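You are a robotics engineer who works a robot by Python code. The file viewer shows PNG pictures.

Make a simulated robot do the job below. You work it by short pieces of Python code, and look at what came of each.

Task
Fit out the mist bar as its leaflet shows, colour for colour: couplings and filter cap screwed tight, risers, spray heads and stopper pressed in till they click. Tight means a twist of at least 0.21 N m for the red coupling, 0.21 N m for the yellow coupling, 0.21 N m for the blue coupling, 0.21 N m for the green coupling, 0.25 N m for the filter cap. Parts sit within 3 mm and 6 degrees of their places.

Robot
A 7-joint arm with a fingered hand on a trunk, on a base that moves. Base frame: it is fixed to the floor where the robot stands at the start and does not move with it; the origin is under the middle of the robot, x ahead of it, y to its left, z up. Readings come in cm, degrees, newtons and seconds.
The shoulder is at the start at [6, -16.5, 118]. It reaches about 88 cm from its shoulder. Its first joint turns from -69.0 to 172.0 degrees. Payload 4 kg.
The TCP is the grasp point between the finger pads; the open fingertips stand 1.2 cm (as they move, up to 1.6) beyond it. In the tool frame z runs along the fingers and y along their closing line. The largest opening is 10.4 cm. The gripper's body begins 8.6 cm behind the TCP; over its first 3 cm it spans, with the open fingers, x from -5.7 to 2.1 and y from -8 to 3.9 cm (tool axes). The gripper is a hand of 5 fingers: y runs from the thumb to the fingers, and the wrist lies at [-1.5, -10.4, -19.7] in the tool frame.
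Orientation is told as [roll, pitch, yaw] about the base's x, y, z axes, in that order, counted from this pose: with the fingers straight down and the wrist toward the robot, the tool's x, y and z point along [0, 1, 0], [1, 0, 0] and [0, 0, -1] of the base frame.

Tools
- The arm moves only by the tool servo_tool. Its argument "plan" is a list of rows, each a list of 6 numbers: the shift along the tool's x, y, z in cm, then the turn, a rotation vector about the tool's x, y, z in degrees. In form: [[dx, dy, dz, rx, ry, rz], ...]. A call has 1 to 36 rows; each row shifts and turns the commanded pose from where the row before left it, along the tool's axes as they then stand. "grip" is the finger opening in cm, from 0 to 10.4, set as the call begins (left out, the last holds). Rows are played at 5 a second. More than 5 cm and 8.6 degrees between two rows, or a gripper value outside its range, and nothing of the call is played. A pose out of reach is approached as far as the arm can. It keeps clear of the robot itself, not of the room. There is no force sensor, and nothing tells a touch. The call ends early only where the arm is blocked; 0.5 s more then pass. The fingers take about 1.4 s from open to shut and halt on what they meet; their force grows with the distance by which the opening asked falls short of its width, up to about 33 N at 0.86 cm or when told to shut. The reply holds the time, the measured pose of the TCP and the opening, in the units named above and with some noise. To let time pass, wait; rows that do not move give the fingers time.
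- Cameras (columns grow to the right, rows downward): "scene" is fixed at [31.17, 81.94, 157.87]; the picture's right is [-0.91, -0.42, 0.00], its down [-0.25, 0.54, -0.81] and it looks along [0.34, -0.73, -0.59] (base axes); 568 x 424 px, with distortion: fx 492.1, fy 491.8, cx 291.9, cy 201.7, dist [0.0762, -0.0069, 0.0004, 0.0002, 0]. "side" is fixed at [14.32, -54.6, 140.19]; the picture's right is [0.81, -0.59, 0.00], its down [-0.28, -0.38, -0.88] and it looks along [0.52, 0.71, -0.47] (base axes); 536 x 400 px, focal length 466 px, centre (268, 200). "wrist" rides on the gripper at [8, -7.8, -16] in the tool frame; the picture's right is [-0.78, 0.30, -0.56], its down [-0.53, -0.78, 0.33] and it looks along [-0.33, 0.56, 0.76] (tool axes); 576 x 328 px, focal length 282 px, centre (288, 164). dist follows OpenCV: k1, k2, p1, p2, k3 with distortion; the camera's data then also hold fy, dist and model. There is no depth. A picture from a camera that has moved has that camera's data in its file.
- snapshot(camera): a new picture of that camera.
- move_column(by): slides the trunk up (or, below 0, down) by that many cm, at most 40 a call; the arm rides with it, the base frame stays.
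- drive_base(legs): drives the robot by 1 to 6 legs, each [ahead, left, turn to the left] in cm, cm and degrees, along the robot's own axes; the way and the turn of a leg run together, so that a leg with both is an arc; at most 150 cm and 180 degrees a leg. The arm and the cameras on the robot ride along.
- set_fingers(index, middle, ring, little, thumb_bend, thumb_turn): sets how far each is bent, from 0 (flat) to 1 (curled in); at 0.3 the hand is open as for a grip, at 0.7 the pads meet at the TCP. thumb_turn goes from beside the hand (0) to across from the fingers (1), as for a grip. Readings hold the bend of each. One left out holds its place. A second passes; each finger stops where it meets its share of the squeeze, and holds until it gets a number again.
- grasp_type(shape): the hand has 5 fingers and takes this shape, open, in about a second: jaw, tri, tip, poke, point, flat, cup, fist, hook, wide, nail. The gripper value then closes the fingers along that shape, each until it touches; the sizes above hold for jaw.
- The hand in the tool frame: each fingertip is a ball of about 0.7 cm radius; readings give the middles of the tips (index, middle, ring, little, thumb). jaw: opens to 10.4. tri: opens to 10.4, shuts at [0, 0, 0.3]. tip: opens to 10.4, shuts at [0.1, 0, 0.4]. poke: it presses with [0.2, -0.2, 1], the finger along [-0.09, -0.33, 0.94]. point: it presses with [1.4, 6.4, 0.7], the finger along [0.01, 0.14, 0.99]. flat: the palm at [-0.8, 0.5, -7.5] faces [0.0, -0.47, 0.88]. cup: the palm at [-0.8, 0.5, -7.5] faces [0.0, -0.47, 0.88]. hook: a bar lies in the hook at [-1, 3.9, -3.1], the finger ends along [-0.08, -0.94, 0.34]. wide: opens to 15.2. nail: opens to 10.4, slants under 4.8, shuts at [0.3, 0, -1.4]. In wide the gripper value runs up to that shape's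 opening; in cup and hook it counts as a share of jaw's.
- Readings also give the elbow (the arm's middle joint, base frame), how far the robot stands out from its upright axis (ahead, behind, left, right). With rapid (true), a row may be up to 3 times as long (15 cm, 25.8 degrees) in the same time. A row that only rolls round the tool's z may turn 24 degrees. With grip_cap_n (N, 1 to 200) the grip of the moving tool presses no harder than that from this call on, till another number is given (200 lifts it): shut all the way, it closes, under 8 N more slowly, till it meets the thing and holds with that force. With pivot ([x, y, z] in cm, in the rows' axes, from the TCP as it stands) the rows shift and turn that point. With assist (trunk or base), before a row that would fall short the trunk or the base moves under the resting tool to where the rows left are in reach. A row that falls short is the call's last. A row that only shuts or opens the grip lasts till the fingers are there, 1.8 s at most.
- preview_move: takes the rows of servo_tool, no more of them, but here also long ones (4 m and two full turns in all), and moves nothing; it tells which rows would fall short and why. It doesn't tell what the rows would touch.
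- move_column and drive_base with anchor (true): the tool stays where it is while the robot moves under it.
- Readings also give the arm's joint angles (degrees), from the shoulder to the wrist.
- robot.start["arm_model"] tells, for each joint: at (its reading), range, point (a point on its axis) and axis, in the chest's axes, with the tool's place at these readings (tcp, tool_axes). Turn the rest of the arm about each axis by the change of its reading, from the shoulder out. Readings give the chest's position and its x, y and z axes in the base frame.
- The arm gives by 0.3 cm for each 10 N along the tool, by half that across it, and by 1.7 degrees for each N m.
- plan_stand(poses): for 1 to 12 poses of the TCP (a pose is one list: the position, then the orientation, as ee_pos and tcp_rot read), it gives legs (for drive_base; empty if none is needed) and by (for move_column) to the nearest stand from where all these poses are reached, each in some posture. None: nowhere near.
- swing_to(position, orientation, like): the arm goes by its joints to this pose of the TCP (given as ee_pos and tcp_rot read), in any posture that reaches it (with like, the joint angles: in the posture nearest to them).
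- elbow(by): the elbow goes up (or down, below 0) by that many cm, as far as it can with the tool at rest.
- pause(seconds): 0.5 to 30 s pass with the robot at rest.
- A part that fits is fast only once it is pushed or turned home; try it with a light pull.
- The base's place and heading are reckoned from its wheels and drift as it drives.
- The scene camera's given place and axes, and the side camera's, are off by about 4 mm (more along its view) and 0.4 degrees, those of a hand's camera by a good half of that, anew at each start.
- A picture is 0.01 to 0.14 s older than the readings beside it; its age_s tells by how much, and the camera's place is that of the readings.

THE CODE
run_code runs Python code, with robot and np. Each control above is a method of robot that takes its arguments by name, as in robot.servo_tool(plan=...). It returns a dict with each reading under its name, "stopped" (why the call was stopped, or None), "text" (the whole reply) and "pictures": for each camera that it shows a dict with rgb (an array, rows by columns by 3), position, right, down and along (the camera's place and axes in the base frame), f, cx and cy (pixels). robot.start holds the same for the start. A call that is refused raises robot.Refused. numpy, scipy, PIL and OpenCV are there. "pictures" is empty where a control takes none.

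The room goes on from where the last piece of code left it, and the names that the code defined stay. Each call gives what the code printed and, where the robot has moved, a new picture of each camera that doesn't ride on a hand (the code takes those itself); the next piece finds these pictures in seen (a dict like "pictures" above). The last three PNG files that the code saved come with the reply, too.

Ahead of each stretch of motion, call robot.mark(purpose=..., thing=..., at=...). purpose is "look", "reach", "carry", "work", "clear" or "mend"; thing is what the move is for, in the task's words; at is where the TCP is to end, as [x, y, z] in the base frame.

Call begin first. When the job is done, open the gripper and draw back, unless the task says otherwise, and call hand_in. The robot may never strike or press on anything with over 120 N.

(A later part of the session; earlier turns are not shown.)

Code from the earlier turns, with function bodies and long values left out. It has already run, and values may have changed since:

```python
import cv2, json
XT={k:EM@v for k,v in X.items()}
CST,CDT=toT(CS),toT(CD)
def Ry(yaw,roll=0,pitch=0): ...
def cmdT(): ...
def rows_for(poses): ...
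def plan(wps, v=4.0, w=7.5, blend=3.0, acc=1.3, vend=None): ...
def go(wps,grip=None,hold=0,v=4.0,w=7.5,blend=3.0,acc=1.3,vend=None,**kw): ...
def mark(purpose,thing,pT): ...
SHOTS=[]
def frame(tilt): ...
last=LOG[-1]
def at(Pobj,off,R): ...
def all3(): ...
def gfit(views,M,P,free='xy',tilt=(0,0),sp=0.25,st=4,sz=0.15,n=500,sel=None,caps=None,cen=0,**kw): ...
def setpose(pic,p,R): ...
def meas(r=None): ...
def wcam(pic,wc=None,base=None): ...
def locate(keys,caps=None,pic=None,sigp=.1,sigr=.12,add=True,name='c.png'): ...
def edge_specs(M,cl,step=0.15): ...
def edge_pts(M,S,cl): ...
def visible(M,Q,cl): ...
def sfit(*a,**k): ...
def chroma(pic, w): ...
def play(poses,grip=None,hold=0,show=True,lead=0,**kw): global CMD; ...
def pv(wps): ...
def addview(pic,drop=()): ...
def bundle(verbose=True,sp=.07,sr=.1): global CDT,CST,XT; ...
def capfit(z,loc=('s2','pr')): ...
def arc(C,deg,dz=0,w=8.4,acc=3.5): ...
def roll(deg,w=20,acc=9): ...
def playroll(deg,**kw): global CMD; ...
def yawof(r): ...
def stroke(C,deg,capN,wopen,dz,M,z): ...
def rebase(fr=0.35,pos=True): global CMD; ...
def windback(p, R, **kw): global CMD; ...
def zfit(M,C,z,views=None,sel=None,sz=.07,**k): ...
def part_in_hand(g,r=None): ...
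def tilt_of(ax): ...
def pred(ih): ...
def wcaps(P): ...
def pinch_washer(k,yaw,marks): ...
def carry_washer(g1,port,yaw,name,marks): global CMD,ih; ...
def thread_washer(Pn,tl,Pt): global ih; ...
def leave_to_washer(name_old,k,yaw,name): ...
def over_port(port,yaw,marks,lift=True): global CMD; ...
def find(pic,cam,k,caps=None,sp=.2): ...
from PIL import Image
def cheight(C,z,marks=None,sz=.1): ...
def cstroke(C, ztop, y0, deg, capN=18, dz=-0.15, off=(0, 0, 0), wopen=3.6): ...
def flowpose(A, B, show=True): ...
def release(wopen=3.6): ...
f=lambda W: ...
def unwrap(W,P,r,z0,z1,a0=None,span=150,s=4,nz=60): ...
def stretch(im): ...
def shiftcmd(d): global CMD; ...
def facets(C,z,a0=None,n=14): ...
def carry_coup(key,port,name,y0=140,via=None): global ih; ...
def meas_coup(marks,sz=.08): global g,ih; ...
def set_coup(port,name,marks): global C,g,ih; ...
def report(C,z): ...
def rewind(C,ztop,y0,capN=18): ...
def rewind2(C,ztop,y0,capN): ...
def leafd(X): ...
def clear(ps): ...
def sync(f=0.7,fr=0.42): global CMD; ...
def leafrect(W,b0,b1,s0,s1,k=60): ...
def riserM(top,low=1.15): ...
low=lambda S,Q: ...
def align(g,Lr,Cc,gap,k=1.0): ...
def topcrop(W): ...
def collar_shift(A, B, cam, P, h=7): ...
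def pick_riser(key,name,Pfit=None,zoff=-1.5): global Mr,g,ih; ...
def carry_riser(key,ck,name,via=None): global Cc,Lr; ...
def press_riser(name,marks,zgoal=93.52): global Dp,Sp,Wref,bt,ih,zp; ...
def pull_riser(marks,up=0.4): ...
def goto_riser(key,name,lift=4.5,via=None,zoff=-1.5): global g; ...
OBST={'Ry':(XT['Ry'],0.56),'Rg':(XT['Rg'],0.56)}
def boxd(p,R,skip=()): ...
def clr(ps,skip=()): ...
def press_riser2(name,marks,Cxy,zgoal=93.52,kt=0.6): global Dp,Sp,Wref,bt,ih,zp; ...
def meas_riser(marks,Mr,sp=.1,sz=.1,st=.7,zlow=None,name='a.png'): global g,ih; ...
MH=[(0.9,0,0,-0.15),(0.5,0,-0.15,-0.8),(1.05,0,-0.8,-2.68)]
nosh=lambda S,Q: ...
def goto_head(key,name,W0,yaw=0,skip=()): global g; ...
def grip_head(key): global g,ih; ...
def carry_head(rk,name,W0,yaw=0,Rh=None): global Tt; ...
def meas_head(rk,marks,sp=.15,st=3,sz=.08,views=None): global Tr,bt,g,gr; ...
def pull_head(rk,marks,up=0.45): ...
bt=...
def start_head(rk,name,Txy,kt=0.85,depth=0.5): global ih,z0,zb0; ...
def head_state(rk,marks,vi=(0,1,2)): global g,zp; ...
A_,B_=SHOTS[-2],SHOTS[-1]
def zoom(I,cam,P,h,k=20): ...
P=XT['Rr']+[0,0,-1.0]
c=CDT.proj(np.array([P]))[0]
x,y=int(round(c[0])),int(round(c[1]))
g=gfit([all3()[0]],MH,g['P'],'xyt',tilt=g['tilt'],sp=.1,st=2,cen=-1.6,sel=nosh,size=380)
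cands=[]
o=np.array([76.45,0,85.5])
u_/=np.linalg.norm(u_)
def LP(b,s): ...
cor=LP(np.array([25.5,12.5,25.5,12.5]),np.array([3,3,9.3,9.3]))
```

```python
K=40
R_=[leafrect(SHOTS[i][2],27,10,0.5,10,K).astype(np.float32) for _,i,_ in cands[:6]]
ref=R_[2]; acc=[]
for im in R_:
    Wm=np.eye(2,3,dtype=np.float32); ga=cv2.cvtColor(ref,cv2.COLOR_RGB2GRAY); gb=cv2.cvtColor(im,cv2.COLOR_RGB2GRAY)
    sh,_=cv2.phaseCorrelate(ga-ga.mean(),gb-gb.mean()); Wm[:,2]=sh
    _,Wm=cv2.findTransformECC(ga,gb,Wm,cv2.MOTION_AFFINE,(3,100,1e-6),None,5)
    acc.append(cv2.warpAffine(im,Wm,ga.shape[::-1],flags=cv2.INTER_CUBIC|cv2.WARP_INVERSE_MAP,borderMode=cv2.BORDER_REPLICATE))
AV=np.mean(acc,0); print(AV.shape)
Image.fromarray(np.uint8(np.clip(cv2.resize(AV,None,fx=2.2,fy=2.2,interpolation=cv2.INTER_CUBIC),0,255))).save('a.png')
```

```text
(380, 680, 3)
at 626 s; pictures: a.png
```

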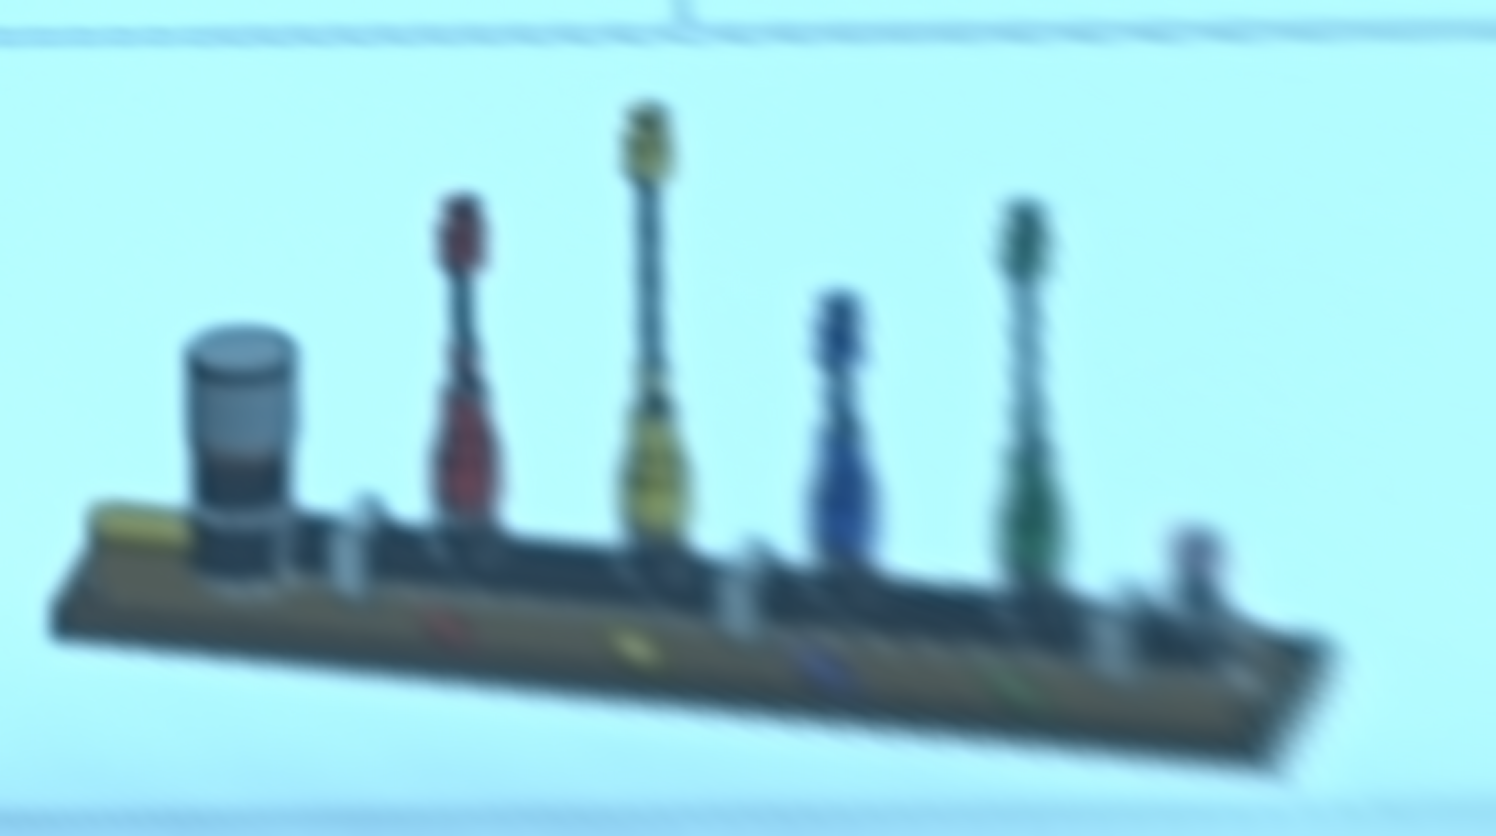

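```python
OBST['Rr']=(np.array([68.62,52.62,104.3]),1.06)
p0,R0=cmdT()
goto_head('hg','green spray head',[(p0+[0,0,4.8],R0),(np.array([59.5,52.6,107.5]),Ry(5))],yaw=45,skip=('Rr',))
```

```text
18 [1.9, 2.1, 3.0, 2.9, 3.5, 4.5, 6.0, 7.7, 7.8, 9.1, 11.1, 12.2, 12.7, 12.9, 12.9, 12.9, 12.9, 13.0] [-1.1, -0.4, 1.2, 1.5, 3.5, 4.5] leaflet 21.1
t 631.4 T [47.64  29.527 86.638] [ 0.04  -0.203 44.757] err [-0.096  0.128  0.045] [ 0.171 -0.116 -0.243] w 3.44 stop None 
 q [38.1, 75.2, -91.4, 127.2, 16.4, -27.5, 40.8] chest z 131.93 tips [[0.02, 2.36, 0.37], [-0.76, -0.37, -4.85], [0.03, -2.54, 0.32]]
fit [47.726 29.523 87.892] tilt [0. 0.] dims [] n [145] mad 0.33
in hand [-0.062  0.063 -1.254]
at 631 s; pictures: scene, side, a.png, b.png
```

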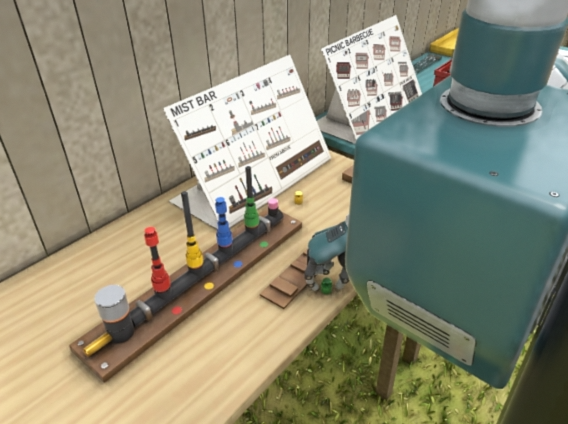

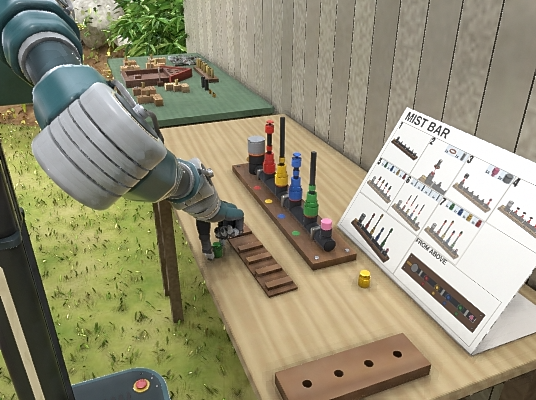

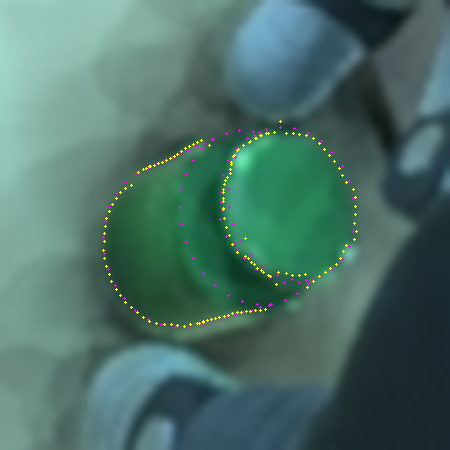

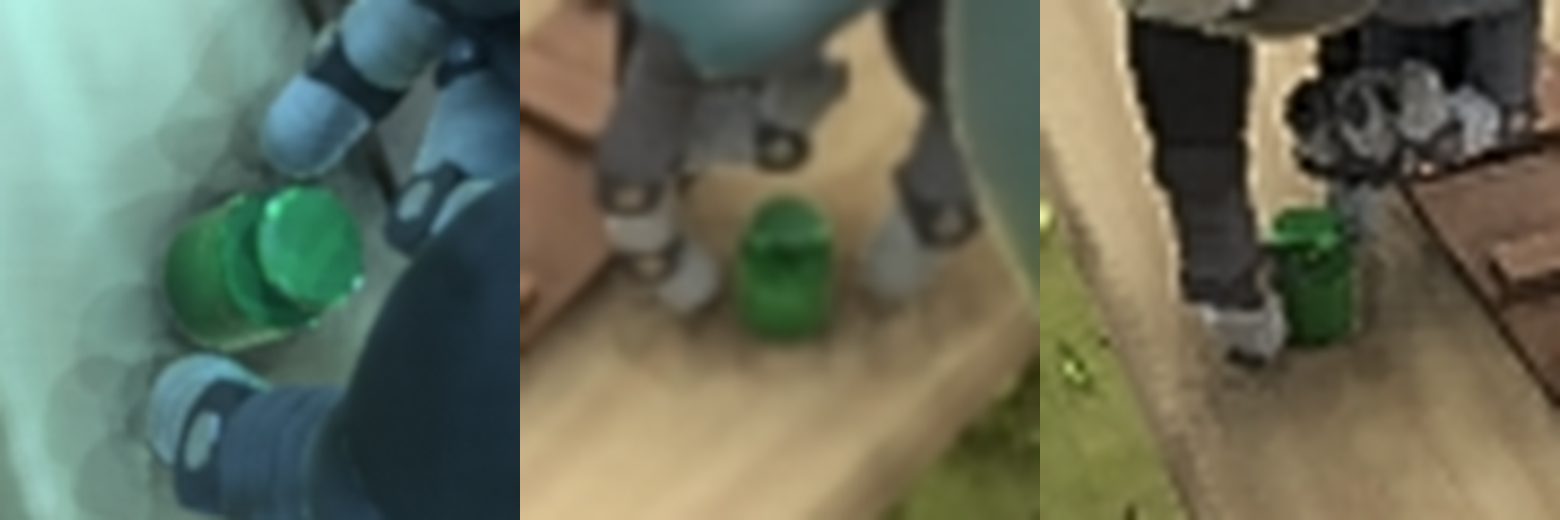

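```python
gs=g
for k in ('Rr','Rb'):
    gg=gfit(all3()[1:],MH,XT[k]+[0,0,1.38],'xyzt',sp=.08,sz=.1,st=1,cen=-1.6,sel=nosh,size=300,caps=[]); print(k,'top above riser top %.2f'%(gg['P'][2]-XT[k][2]))
g=gs
grip_head('hg')
assert 1.2<last['width']<2.2
p0,R0=cmdT(); ih=(np.array([0.0,-0.15,-1.35]),np.array([0,-0.04,-1.]))
carry_head('Rg','green spray head',[(p0+[0.5,0,9],R0),(np.array([60,28.6,109.3]),Ry(8,0,2.5))],Rh=Ry(0,0,2.5))
meas_head('Rg',['dg','db','dy'])
```

```text
fit [ 68.718  52.526 104.419] tilt [2.616 2.397] dims [] n [71, 54] mad 0.20
Rr top above riser top 1.49
fit [ 68.74   36.61  101.885] tilt [0.529 2.855] dims [] n [67, 58] mad 0.13
Rb top above riser top 1.47
t 632.9 T [47.668 29.504 86.606] [ 0.045 -0.197 44.734] err [-0.068  0.105  0.014] [ 0.171 -0.108 -0.266] w 1.59 stop None 
 q [38.1, 75.1, -91.4, 127.1, 16.5, -27.4, 40.7] chest z 131.93 tips [[0.25, 1.46, 0.46], [-0.8, -0.37, -5.29], [-0.12, -1.48, 0.15]]
fit [47.838 29.589 87.889] tilt [-0.913  2.284] dims [] n [101, 30] mad 0.30
(array([-0.058,  0.184, -1.283]), array([-0.016,  0.043, -0.999]))
15 [14.7, 14.6, 14.5, 14.1, 13.4, 12.1, 10.5, 9.4, 8.8, 8.3, 8.2, 8.3, 8.0, 7.4, 7.2] pressed 6.285858578305431 leaflet 14.7
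t 636.4 T [ 68.547  28.593 107.332] [-0.089  2.633 -0.115] err [-0.144 -0.017  0.037] [-0.089  0.133 -0.111] w 1.67 stop None 
 q [71.5, 59.2, -76.1, 118.8, 50.8, -75.1, 61.3] chest z 132.2 tips [[0.03, 1.39, 0.41], [-0.79, -0.23, -5.96], [0.11, -1.54, 0.3]]
located [ 68.569  28.611 107.341] [-0.083  2.623 -0.084] shift [ 0.022  0.018  0.009  0.007 -0.01   0.031] res {'dg': 0.11, 'db': 0.03, 'dy': 0.07}
  minus cmd [-0.122  0.001  0.046] [-0.082  0.123 -0.08 ]
fit [ 68.724  28.361 108.592] tilt [0.096 6.504] dims [] n [79, 36, 58] mad 0.21
fit [ 68.619  28.646 105.419] tilt [-0.534  0.106] dims [] n [209, 104, 110] mad 0.22
head bottom [ 68.421  28.366 105.929] riser top [ 68.619  28.646 105.419] offset [-0.198 -0.28   0.51 ] (array([-0.252,  0.099, -1.256]), array([-0.003,  0.068, -0.998]))
at 636 s; pictures: scene, side, a.png, b.png
```

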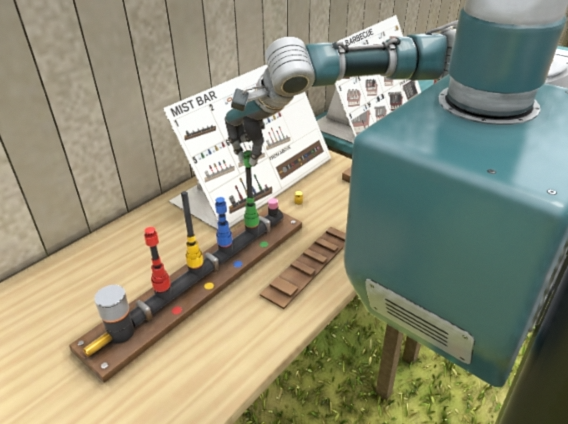

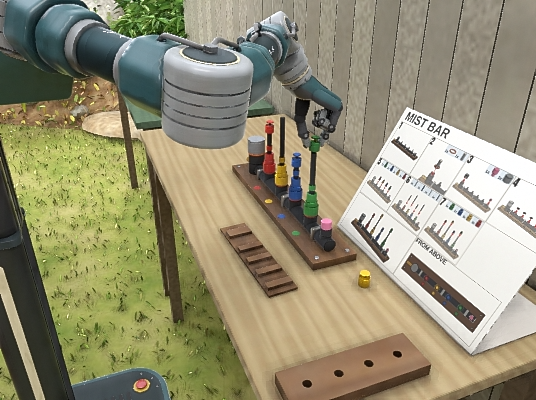

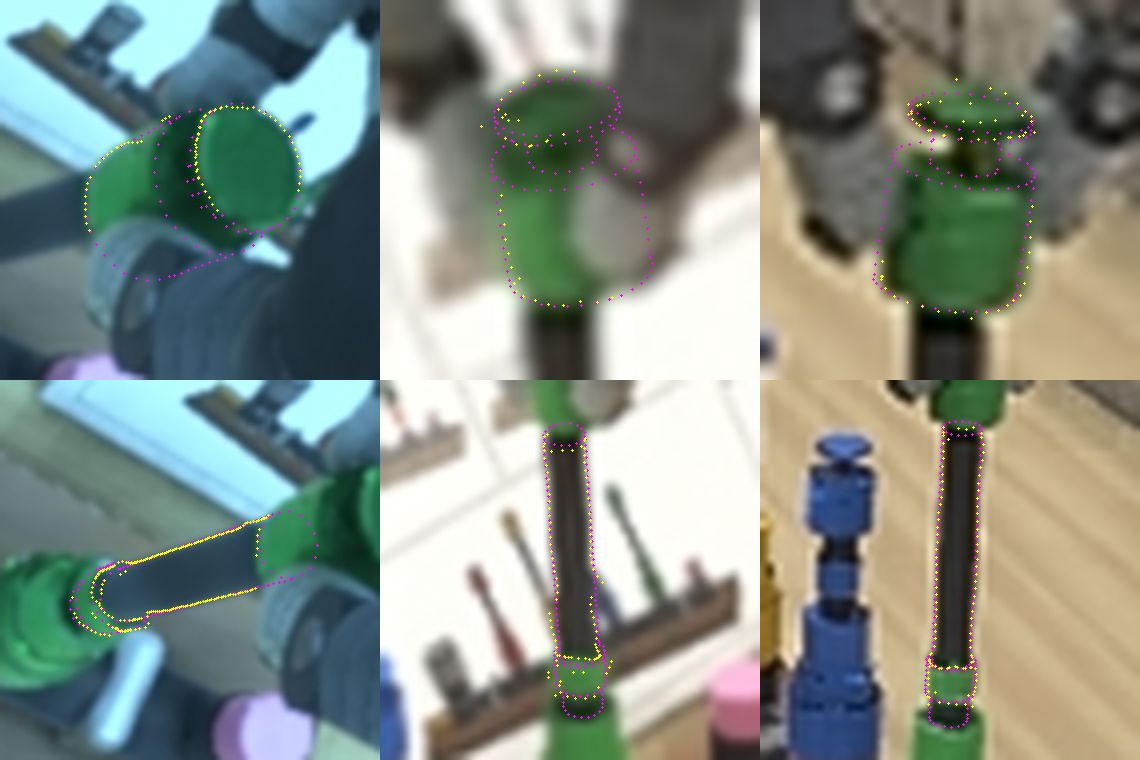

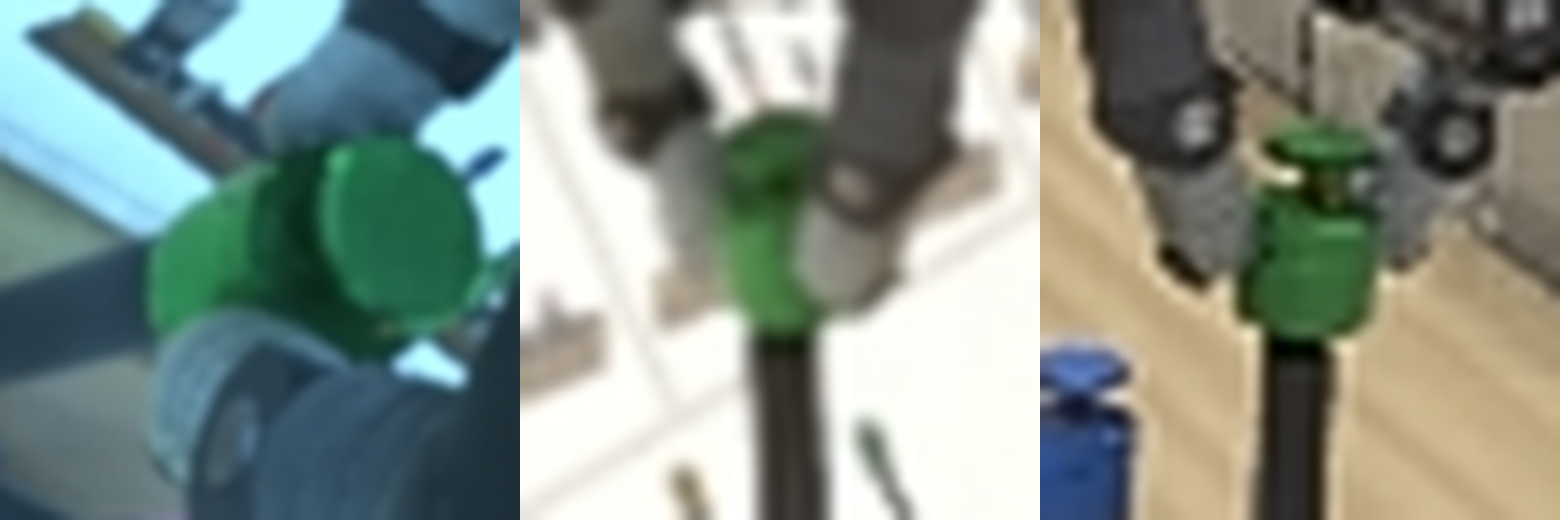

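```python
ih=part_in_hand(g); rebase(); p,R=cmdT()
D=frame(np.array(g['tilt'])*0.9).T; d=np.array([0.14,0.27,-0.15])
p1=bt+D@(p-bt)+d; go([(p1,D@R)],v=0.45,w=2.2,acc=0.2)
meas_head('Rg',['dg','db','dy'],sp=.1,st=2)
```

```text
t 637.6 T [ 68.584  28.931 107.214] [-0.173 -3.364  0.01 ] err [0.02  0.047 0.016] [-0.061 -0.054  0.035] w 1.67 stop None 
 q [69.3, 60.6, -76.3, 122.6, 42.8, -72.8, 65.5] chest z 132.2 tips [[0.03, 1.39, 0.41], [-0.79, -0.23, -5.96], [0.11, -1.54, 0.3]]
located [ 68.574  28.922 107.256] [-0.166 -3.356 -0.013] shift [-0.01  -0.009  0.041  0.007  0.008 -0.022] res {'dg': 0.12, 'db': 0.03, 'dy': 0.11}
  minus cmd [0.011 0.038 0.057] [-0.054 -0.046  0.013]
fit [ 68.629  28.668 108.503] tilt [0.464 1.303] dims [] n [84, 38, 56] mad 0.33
fit [ 68.648  28.576 105.419] tilt [0.578 0.256] dims [] n [201, 96, 111] mad 0.19
head bottom [ 68.568  28.689 105.824] riser top [ 68.648  28.576 105.419] offset [-0.08   0.113  0.404] (array([-0.258,  0.128, -1.242]), array([-0.011,  0.081, -0.997]))
at 638 s; pictures: scene, side, a.png, b.png
```

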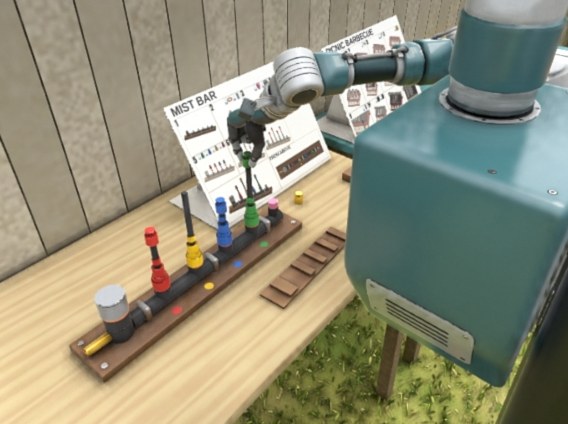

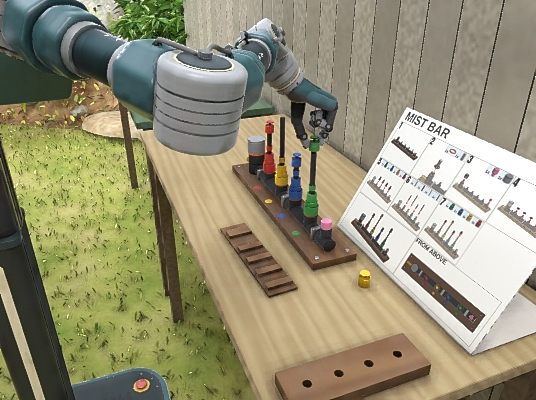

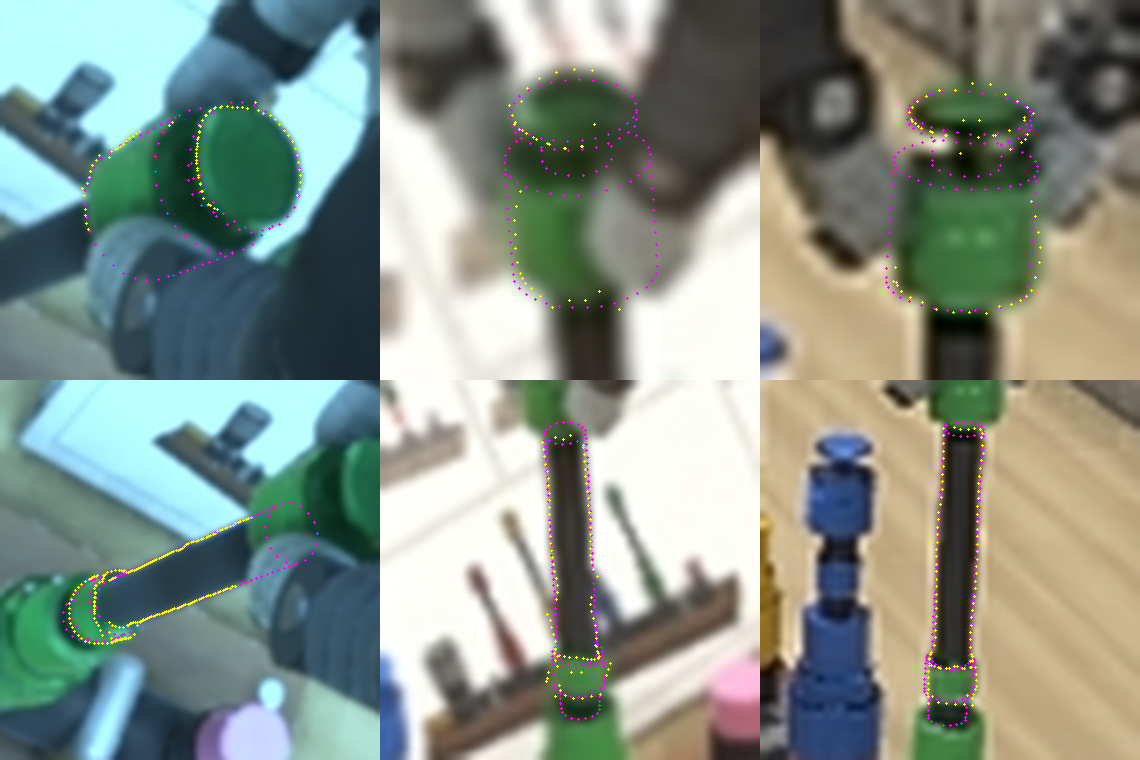

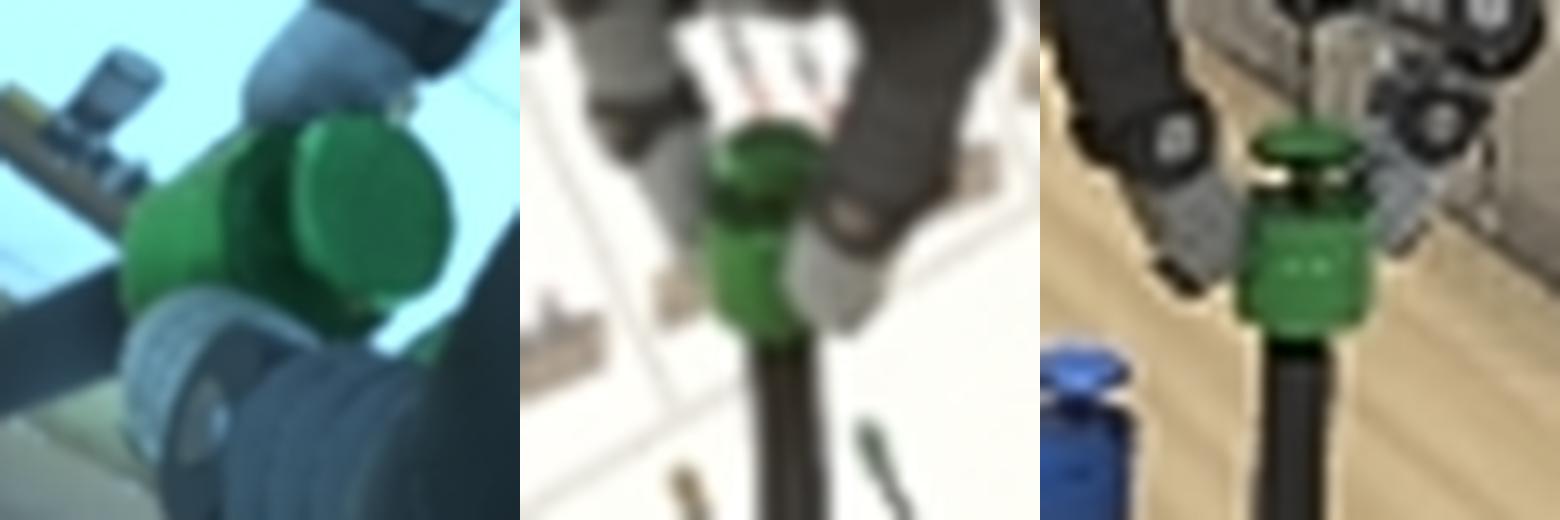

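```python
ih=part_in_hand(g); rebase(); p,R=cmdT(); z0=p[2]; zb0=bt[2]; mark('work','green spray head',p-[0,0,1.9])
go([(p+[0.02,-0.02,-1.4],R)],v=0.35,acc=0.15)
head_state('Rg',['dg','db','dy'])
```

```text
t 639.3 T [ 68.653  29.063 106.032] [-0.105 -3.337  0.046] err [0.059 0.162 0.177] [ 0.026 -0.011  0.071] w 1.67 stop None 
 q [67.7, 60.4, -76.9, 122.0, 41.0, -71.5, 65.9] chest z 132.14 tips [[0.0, 1.39, 0.27], [-0.79, -0.23, -5.96], [0.05, -1.52, 0.2]]
located [ 68.603  28.998 106.025] [-0.136 -3.316  0.067] shift [-0.05  -0.065 -0.007 -0.031  0.021  0.019] res {'dg': 0.05, 'db': 0.13, 'dy': 0.02}
  minus cmd [0.009 0.096 0.17 ] [-0.005  0.011  0.09 ]
fit [ 68.663  28.69  107.394] tilt [-2.167  2.865] dims [] n [80, 37, 55] mad 0.26
(array([-0.311,  0.139, -1.362]), array([ 0.035,  0.108, -0.994])) bottom [ 68.529  28.589 104.719]
hand came down 1.23 -> depth 0.83 if no slip; fit depth 0.71; overtravel 0.17
at 639 s; pictures: scene, side, a.png, b.png
```

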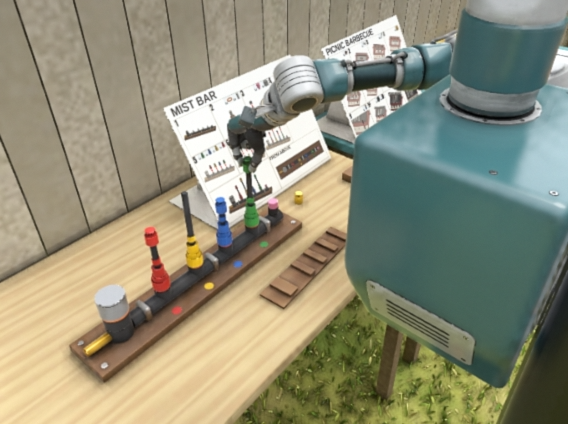

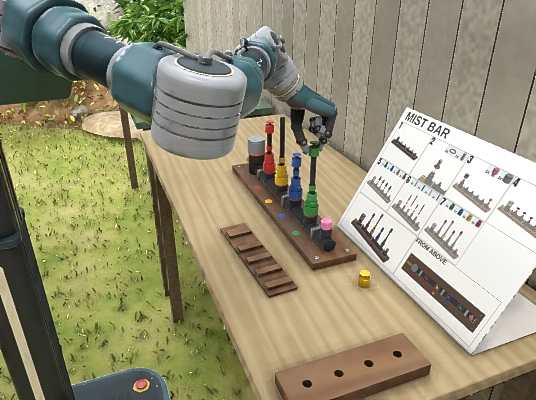

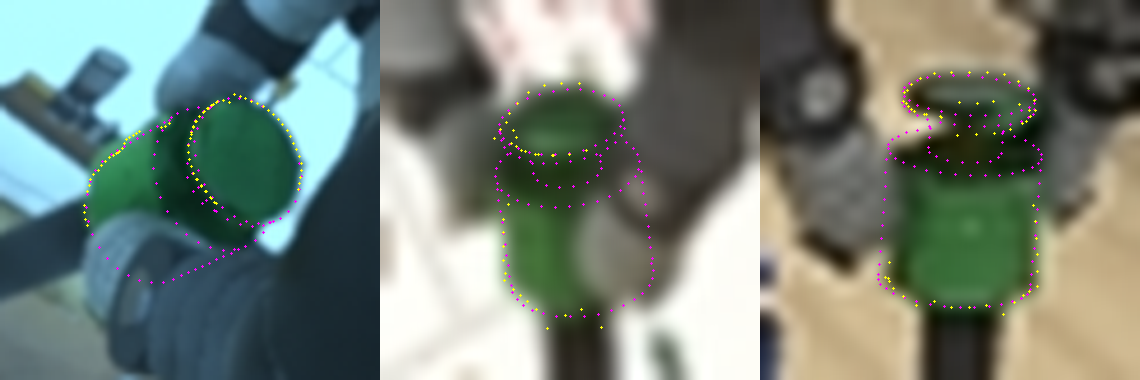

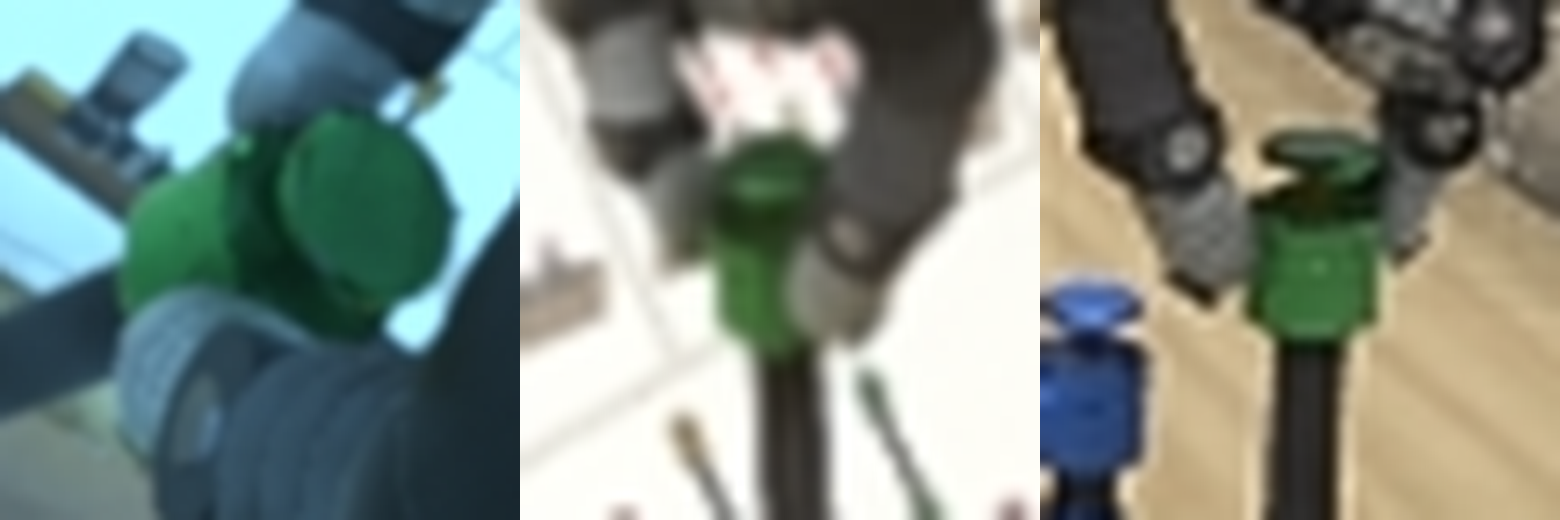

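```python
p,R=cmdT()
go([(p+[-0.06,-0.08,-0.3],R),(p+[-0.06,-0.08,-1.2],R)],v=0.25,acc=0.12,blend=0.1)
head_state('Rg',['dg','db','dy'])
```

```text
t 641.1 T [ 68.655  29.102 105.181] [-0.04  -3.57   0.255] err [0.121 0.28  0.525] [ 0.091 -0.244  0.283] w 1.57 stop None 
 q [66.5, 60.4, -77.2, 121.6, 39.5, -70.3, 66.3] chest z 132.03 tips [[0.1, 1.28, 0.34], [-0.79, -0.23, -5.96], [0.08, -1.33, 0.22]]
located [ 68.625  29.017 105.177] [-0.069 -3.557  0.211] shift [-0.03  -0.085 -0.004 -0.029  0.013 -0.045] res {'dg': 0.1, 'db': 0.18, 'dy': 0.17}
  minus cmd [0.091 0.195 0.522] [ 0.062 -0.231  0.238]
fit [ 68.702  28.611 106.815] tilt [-1.319  2.245] dims [] n [80, 31, 55] mad 0.30
(array([-0.408,  0.177, -1.629]), array([ 0.022,  0.101, -0.995])) bottom [ 68.597  28.549 104.137]
hand came down 2.08 -> depth 1.67 if no slip; fit depth 1.29; overtravel 0.52
at 641 s; pictures: scene, side, a.png, b.png
```

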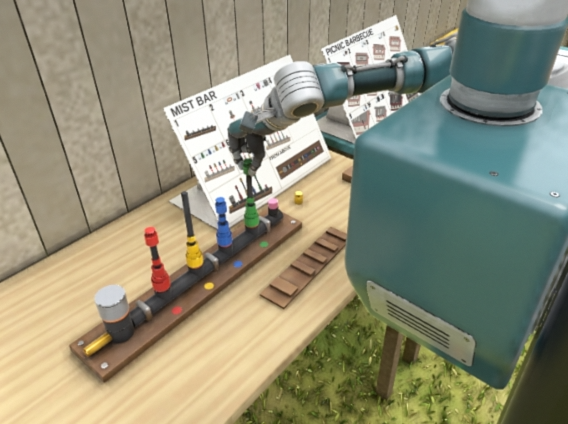

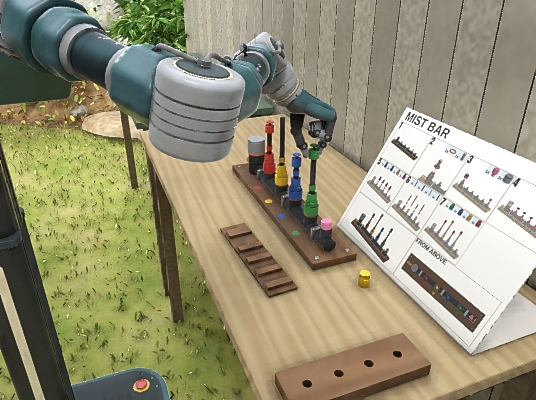

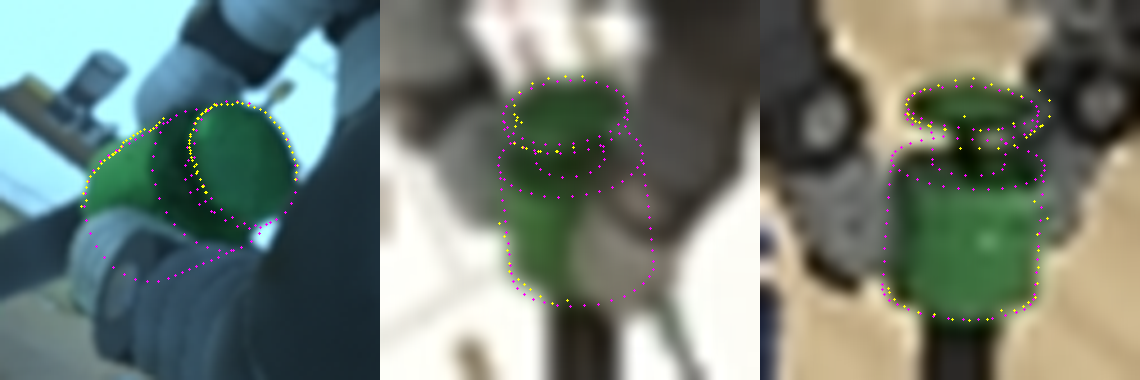

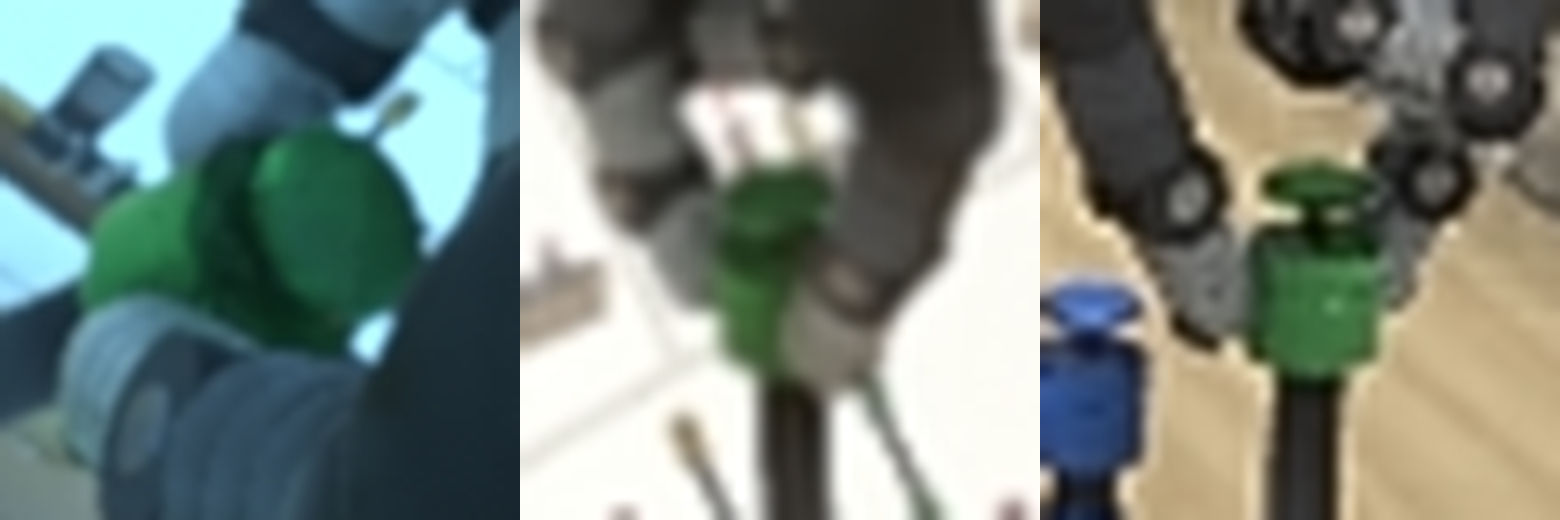

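```python
import inspect
print(cmdT()[0]); print(OBST)
```

```text
[ 68.534  28.822 104.656]
{'Ry': (array([ 68.5 ,  44.63, 107.95]), 0.56), 'Rg': (array([ 68.6 ,  28.61, 105.42]), 0.56), 'Rr': (array([ 68.62,  52.62, 104.3 ]), 1.06), 'Rb': (array([ 68.65,  36.62, 101.8 ]), 1.06)}
at 641 s; pictures: none, as the robot has not moved
```

```python
p,R=cmdT()
go([(p+[0,-0.05,-0.16],R)],v=0.3,acc=0.2)
head_state('Rg',['dg','db','dy'])
```

```text
t 641.6 T [ 68.65   29.099 105.139] [-0.028 -3.705  0.28 ] err [0.115 0.327 0.644] [ 0.104 -0.379  0.31 ] w 1.55 stop None 
 q [66.4, 60.5, -77.2, 121.5, 39.4, -70.1, 66.3] chest z 132.03 tips [[0.1, 1.28, 0.34], [-0.79, -0.23, -5.96], [0.12, -1.31, 0.24]]
located [ 68.611  29.007 105.141] [-0.057 -3.688  0.252] shift [-0.039 -0.093  0.002 -0.029  0.017 -0.03 ] res {'dg': 0.07, 'db': 0.2, 'dy': 0.15}
  minus cmd [0.077 0.235 0.646] [ 0.075 -0.362  0.279]
fit [ 68.665  28.613 106.817] tilt [-1.695  1.933] dims [] n [74, 32, 55] mad 0.27
(array([-0.396,  0.159, -1.669]), array([ 0.028,  0.098, -0.995])) bottom [ 68.574  28.534 104.14 ]
hand came down 2.11 -> depth 1.71 if no slip; fit depth 1.28; overtravel 0.65
at 642 s; pictures: scene, side, a.png, b.png
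```

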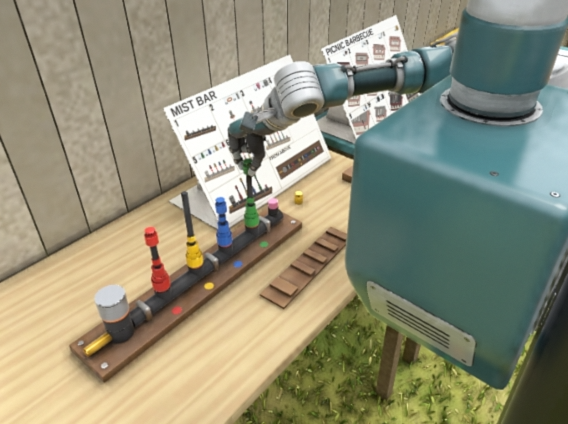

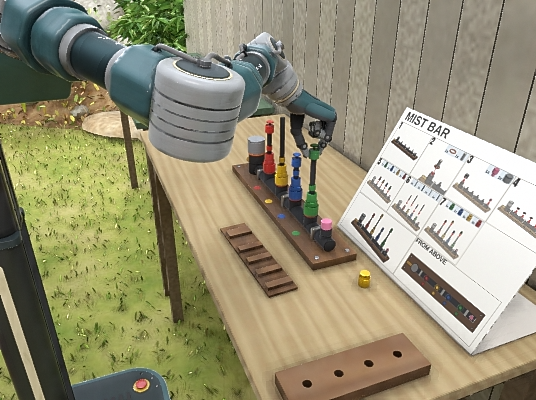

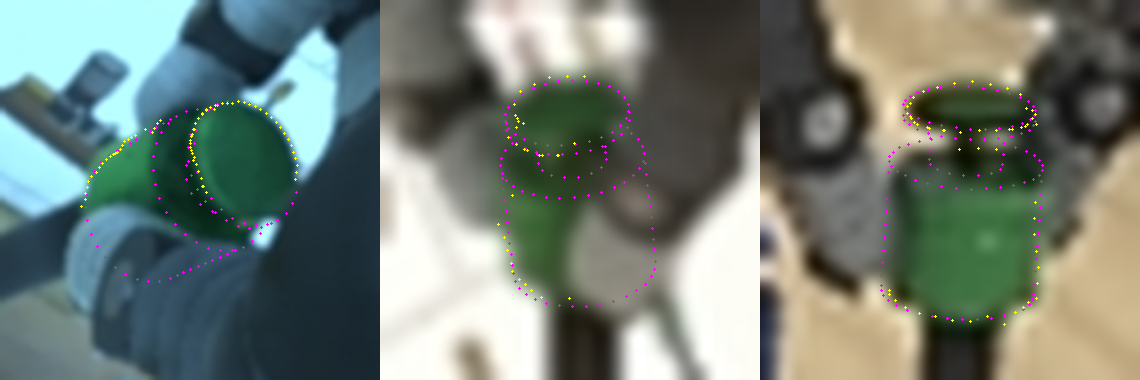

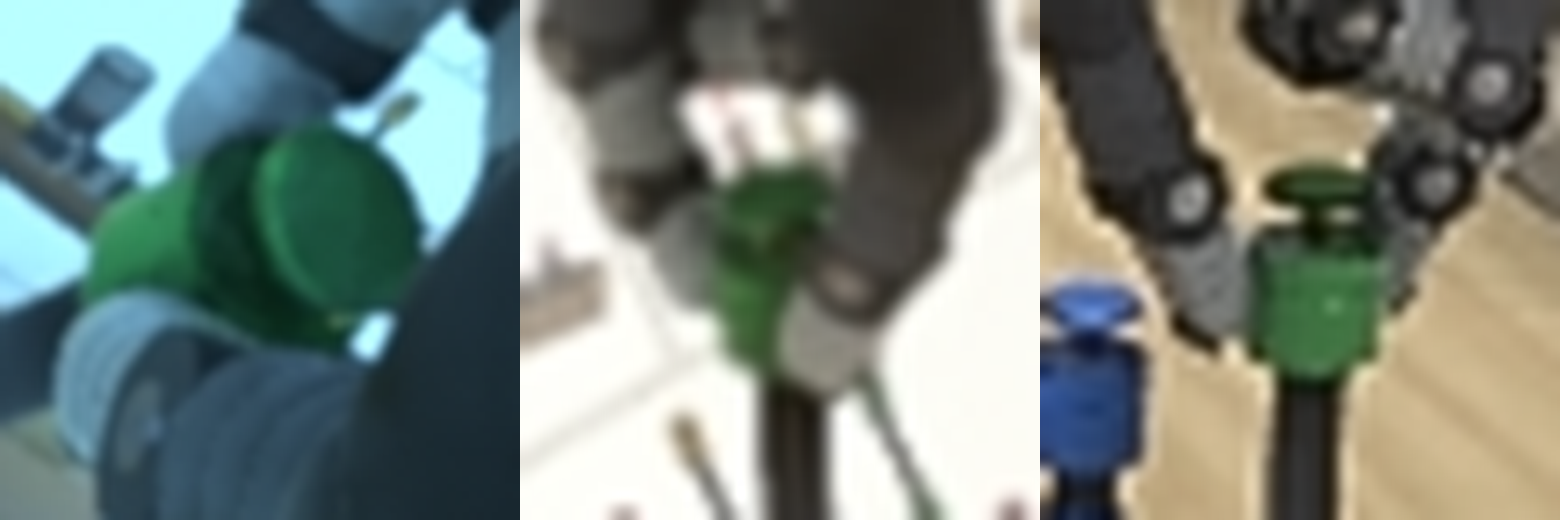

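```python
pull_head('Rg',['dg','db','dy'],0.40)
```

```text
t 642.7 T [ 68.645  29.057 105.258] [-0.034 -3.046  0.151] err [ 0.111  0.285 -0.283] [0.096 0.28  0.18 ] w 1.49 stop None 
 q [68.2, 60.7, -78.6, 121.9, 40.4, -70.4, 66.7] chest z 132.13 tips [[0.1, 1.28, 0.34], [-0.79, -0.23, -5.96], [0.12, -1.31, 0.24]]
located [ 68.608  28.994 105.248] [-0.062 -3.031  0.137] shift [-0.037 -0.063 -0.011 -0.027  0.015 -0.016] res {'dg': 0.07, 'db': 0.06, 'dy': 0.07}
  minus cmd [ 0.074  0.222 -0.293] [0.069 0.295 0.164]
head bottom rose (np.float64(0.06000000000000072), np.float32(0.04268782)) (np.float64(-0.03999999999999937), np.float32(0.029133987)) top (np.float64(6.661338147750939e-16), np.float32(0.21386442)) hand rose 0.11 of 0.40
at 643 s; pictures: scene, side, b.png
```

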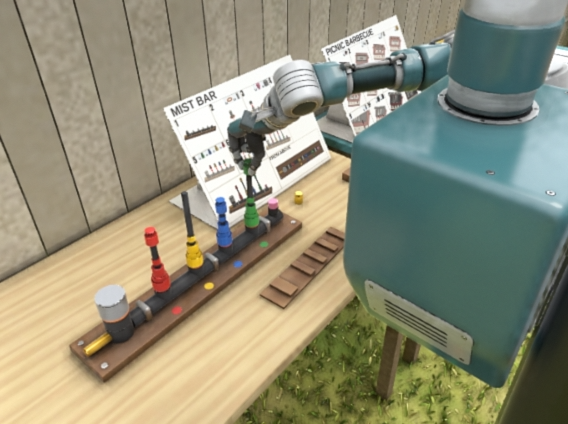

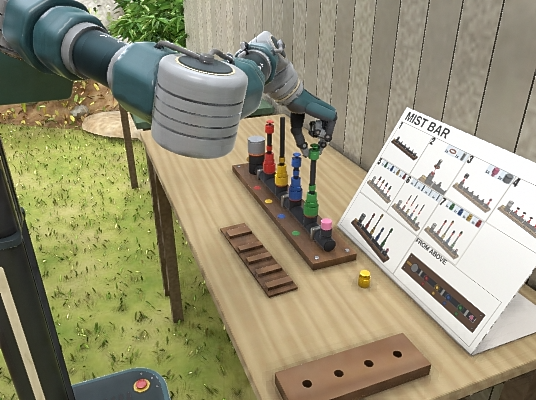

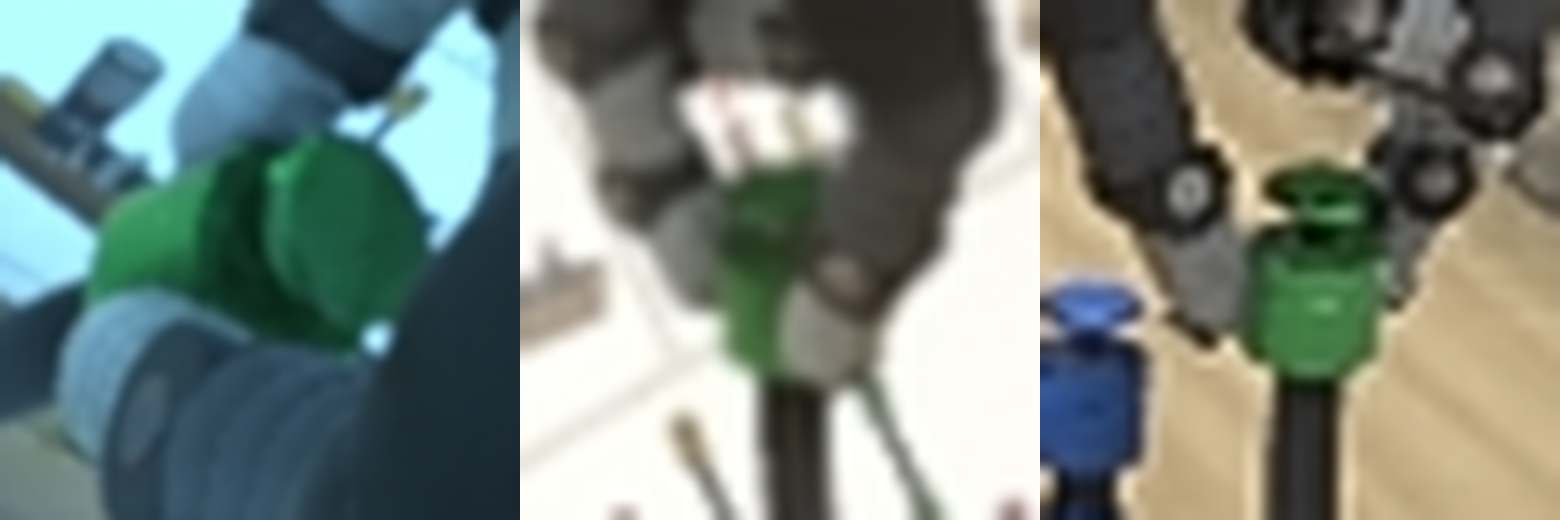

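```python
OBST['Rg']=(np.array([68.63,28.61,106.85]),1.06)
print(XT['hy'])
p0,R0=cmdT()
for yaw in (0,-20,20):
    pg_=at(XT['hy'],[0.03,0.0,-1.3],Ry(yaw))
    W=[(p0+[0,0,4.8],R0),(np.array([67.0,18.5,109.0]),Ry(yaw*0.5)),(pg_+[0,0.3,8],Ry(yaw)),(pg_,Ry(yaw))]
    ps=plan(W,blend=5,vend=0.55)
    print(yaw,pg_,len(ps),clr(ps),'leaf',clear(ps),robot.preview_move(plan=rows_for(ps)[0])['text'][:200])
```

```text
[70.791  9.779 87.893]
0 [70.791  9.749 86.593] 15 [-1.1, -0.4, 1.2, 3.8, 6.4, 8.2, 9.9, 7.7, 7.0, 7.3, 7.6, 7.7, 7.7, 7.8, 7.8] leaf [14.9, 16.0, 16.9, 17.0, 16.6, 15.2, 12.9, 10.5, 8.4, 6.6, 5.3, 4.3, 3.6, 3.2, 3.0] every row is in reach
fingertips at the last pose, as now bent (base frame): [[72.5, -9.5, 86.3], [70.8, -10.0, 92.5], [70.2, -11.6, 93.2], [69.7, -12.7, 93.7], [69.9, -8.8, 86.4]]
-20 [70.781  9.751 86.593] 15 [-1.1, -0.4, 1.2, 3.7, 6.4, 8.3, 8.7, 6.1, 5.0, 4.9, 5.2, 5.3, 5.4, 5.4, 5.4] leaf [14.9, 16.0, 16.8, 16.8, 16.3, 14.8, 12.5, 10.1, 7.9, 6.2, 4.8, 3.8, 3.1, 2.7, 2.5] every row is in reach
fingertips at the last pose, as now bent (base frame): [[72.3, -9.9, 86.3], [70.6, -9.8, 92.5], [69.4, -11.1, 93.2], [68.6, -11.9, 93.7], [70.1, -8.4, 86.4]]
20 [70.801  9.751 86.593] 15 [-1.1, -0.4, 1.2, 3.7, 6.1, 7.8, 9.7, 10.4, 10.3, 10.8, 11.1, 11.2, 11.2, 11.3, 11.3] leaf [14.9, 16.0, 16.7, 16.6, 15.8, 14.2, 11.8, 9.3, 6.9, 5.1, 3.8, 2.8, 2.1, 1.6, 1.5] every row is in reach
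fingertips at the last pose, as now bent (base frame): [[72.5, -9.0, 86.3], [71.1, -10.1, 92.5], [71.1, -11.8, 93.2], [71.0, -13.0, 93.7], [69.8, -9.3, 86.4]]
at 643 s; pictures: scene, side
```

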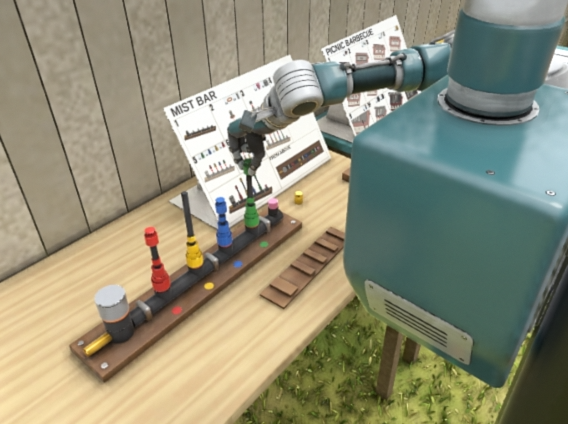

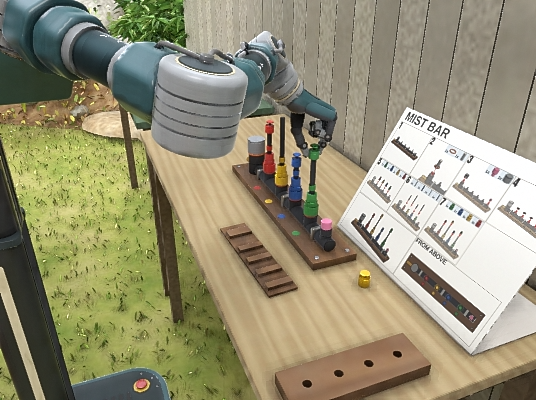

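```python
p0,R0=cmdT()
goto_head('hy','yellow spray head',[(p0+[0,0.1,4.8],R0),(np.array([67.5,18.5,108.0]),Ry(0))],yaw=0,skip=('Rg',))
```

```text
15 [6.6, 7.8, 9.9, 12.6, 15.2, 16.9, 17.3, 16.2, 15.9, 15.7, 15.6, 15.5, 15.5, 15.5, 15.6] [-1.1, -0.5, 0.9, 3.2, 5.8, 7.9] leaflet 3.0
t 647.1 T [70.955  9.781 86.525] [ 0.213 -0.273  0.077] err [ 0.164  0.031 -0.068] [ 0.213 -0.273  0.077] w 3.56 stop None 
 q [52.2, 66.8, -84.4, 87.7, 44.8, -29.0, 46.4] chest z 131.79 tips [[0.0, 2.4, 0.35], [-0.86, -0.37, -4.73], [0.02, -2.49, 0.31]]
fit [70.909  9.86  87.893] tilt [0. 0.] dims [] n [142] mad 0.31
in hand [ 0.084 -0.04  -1.368]
at 647 s; pictures: scene, side, a.png, b.png
```

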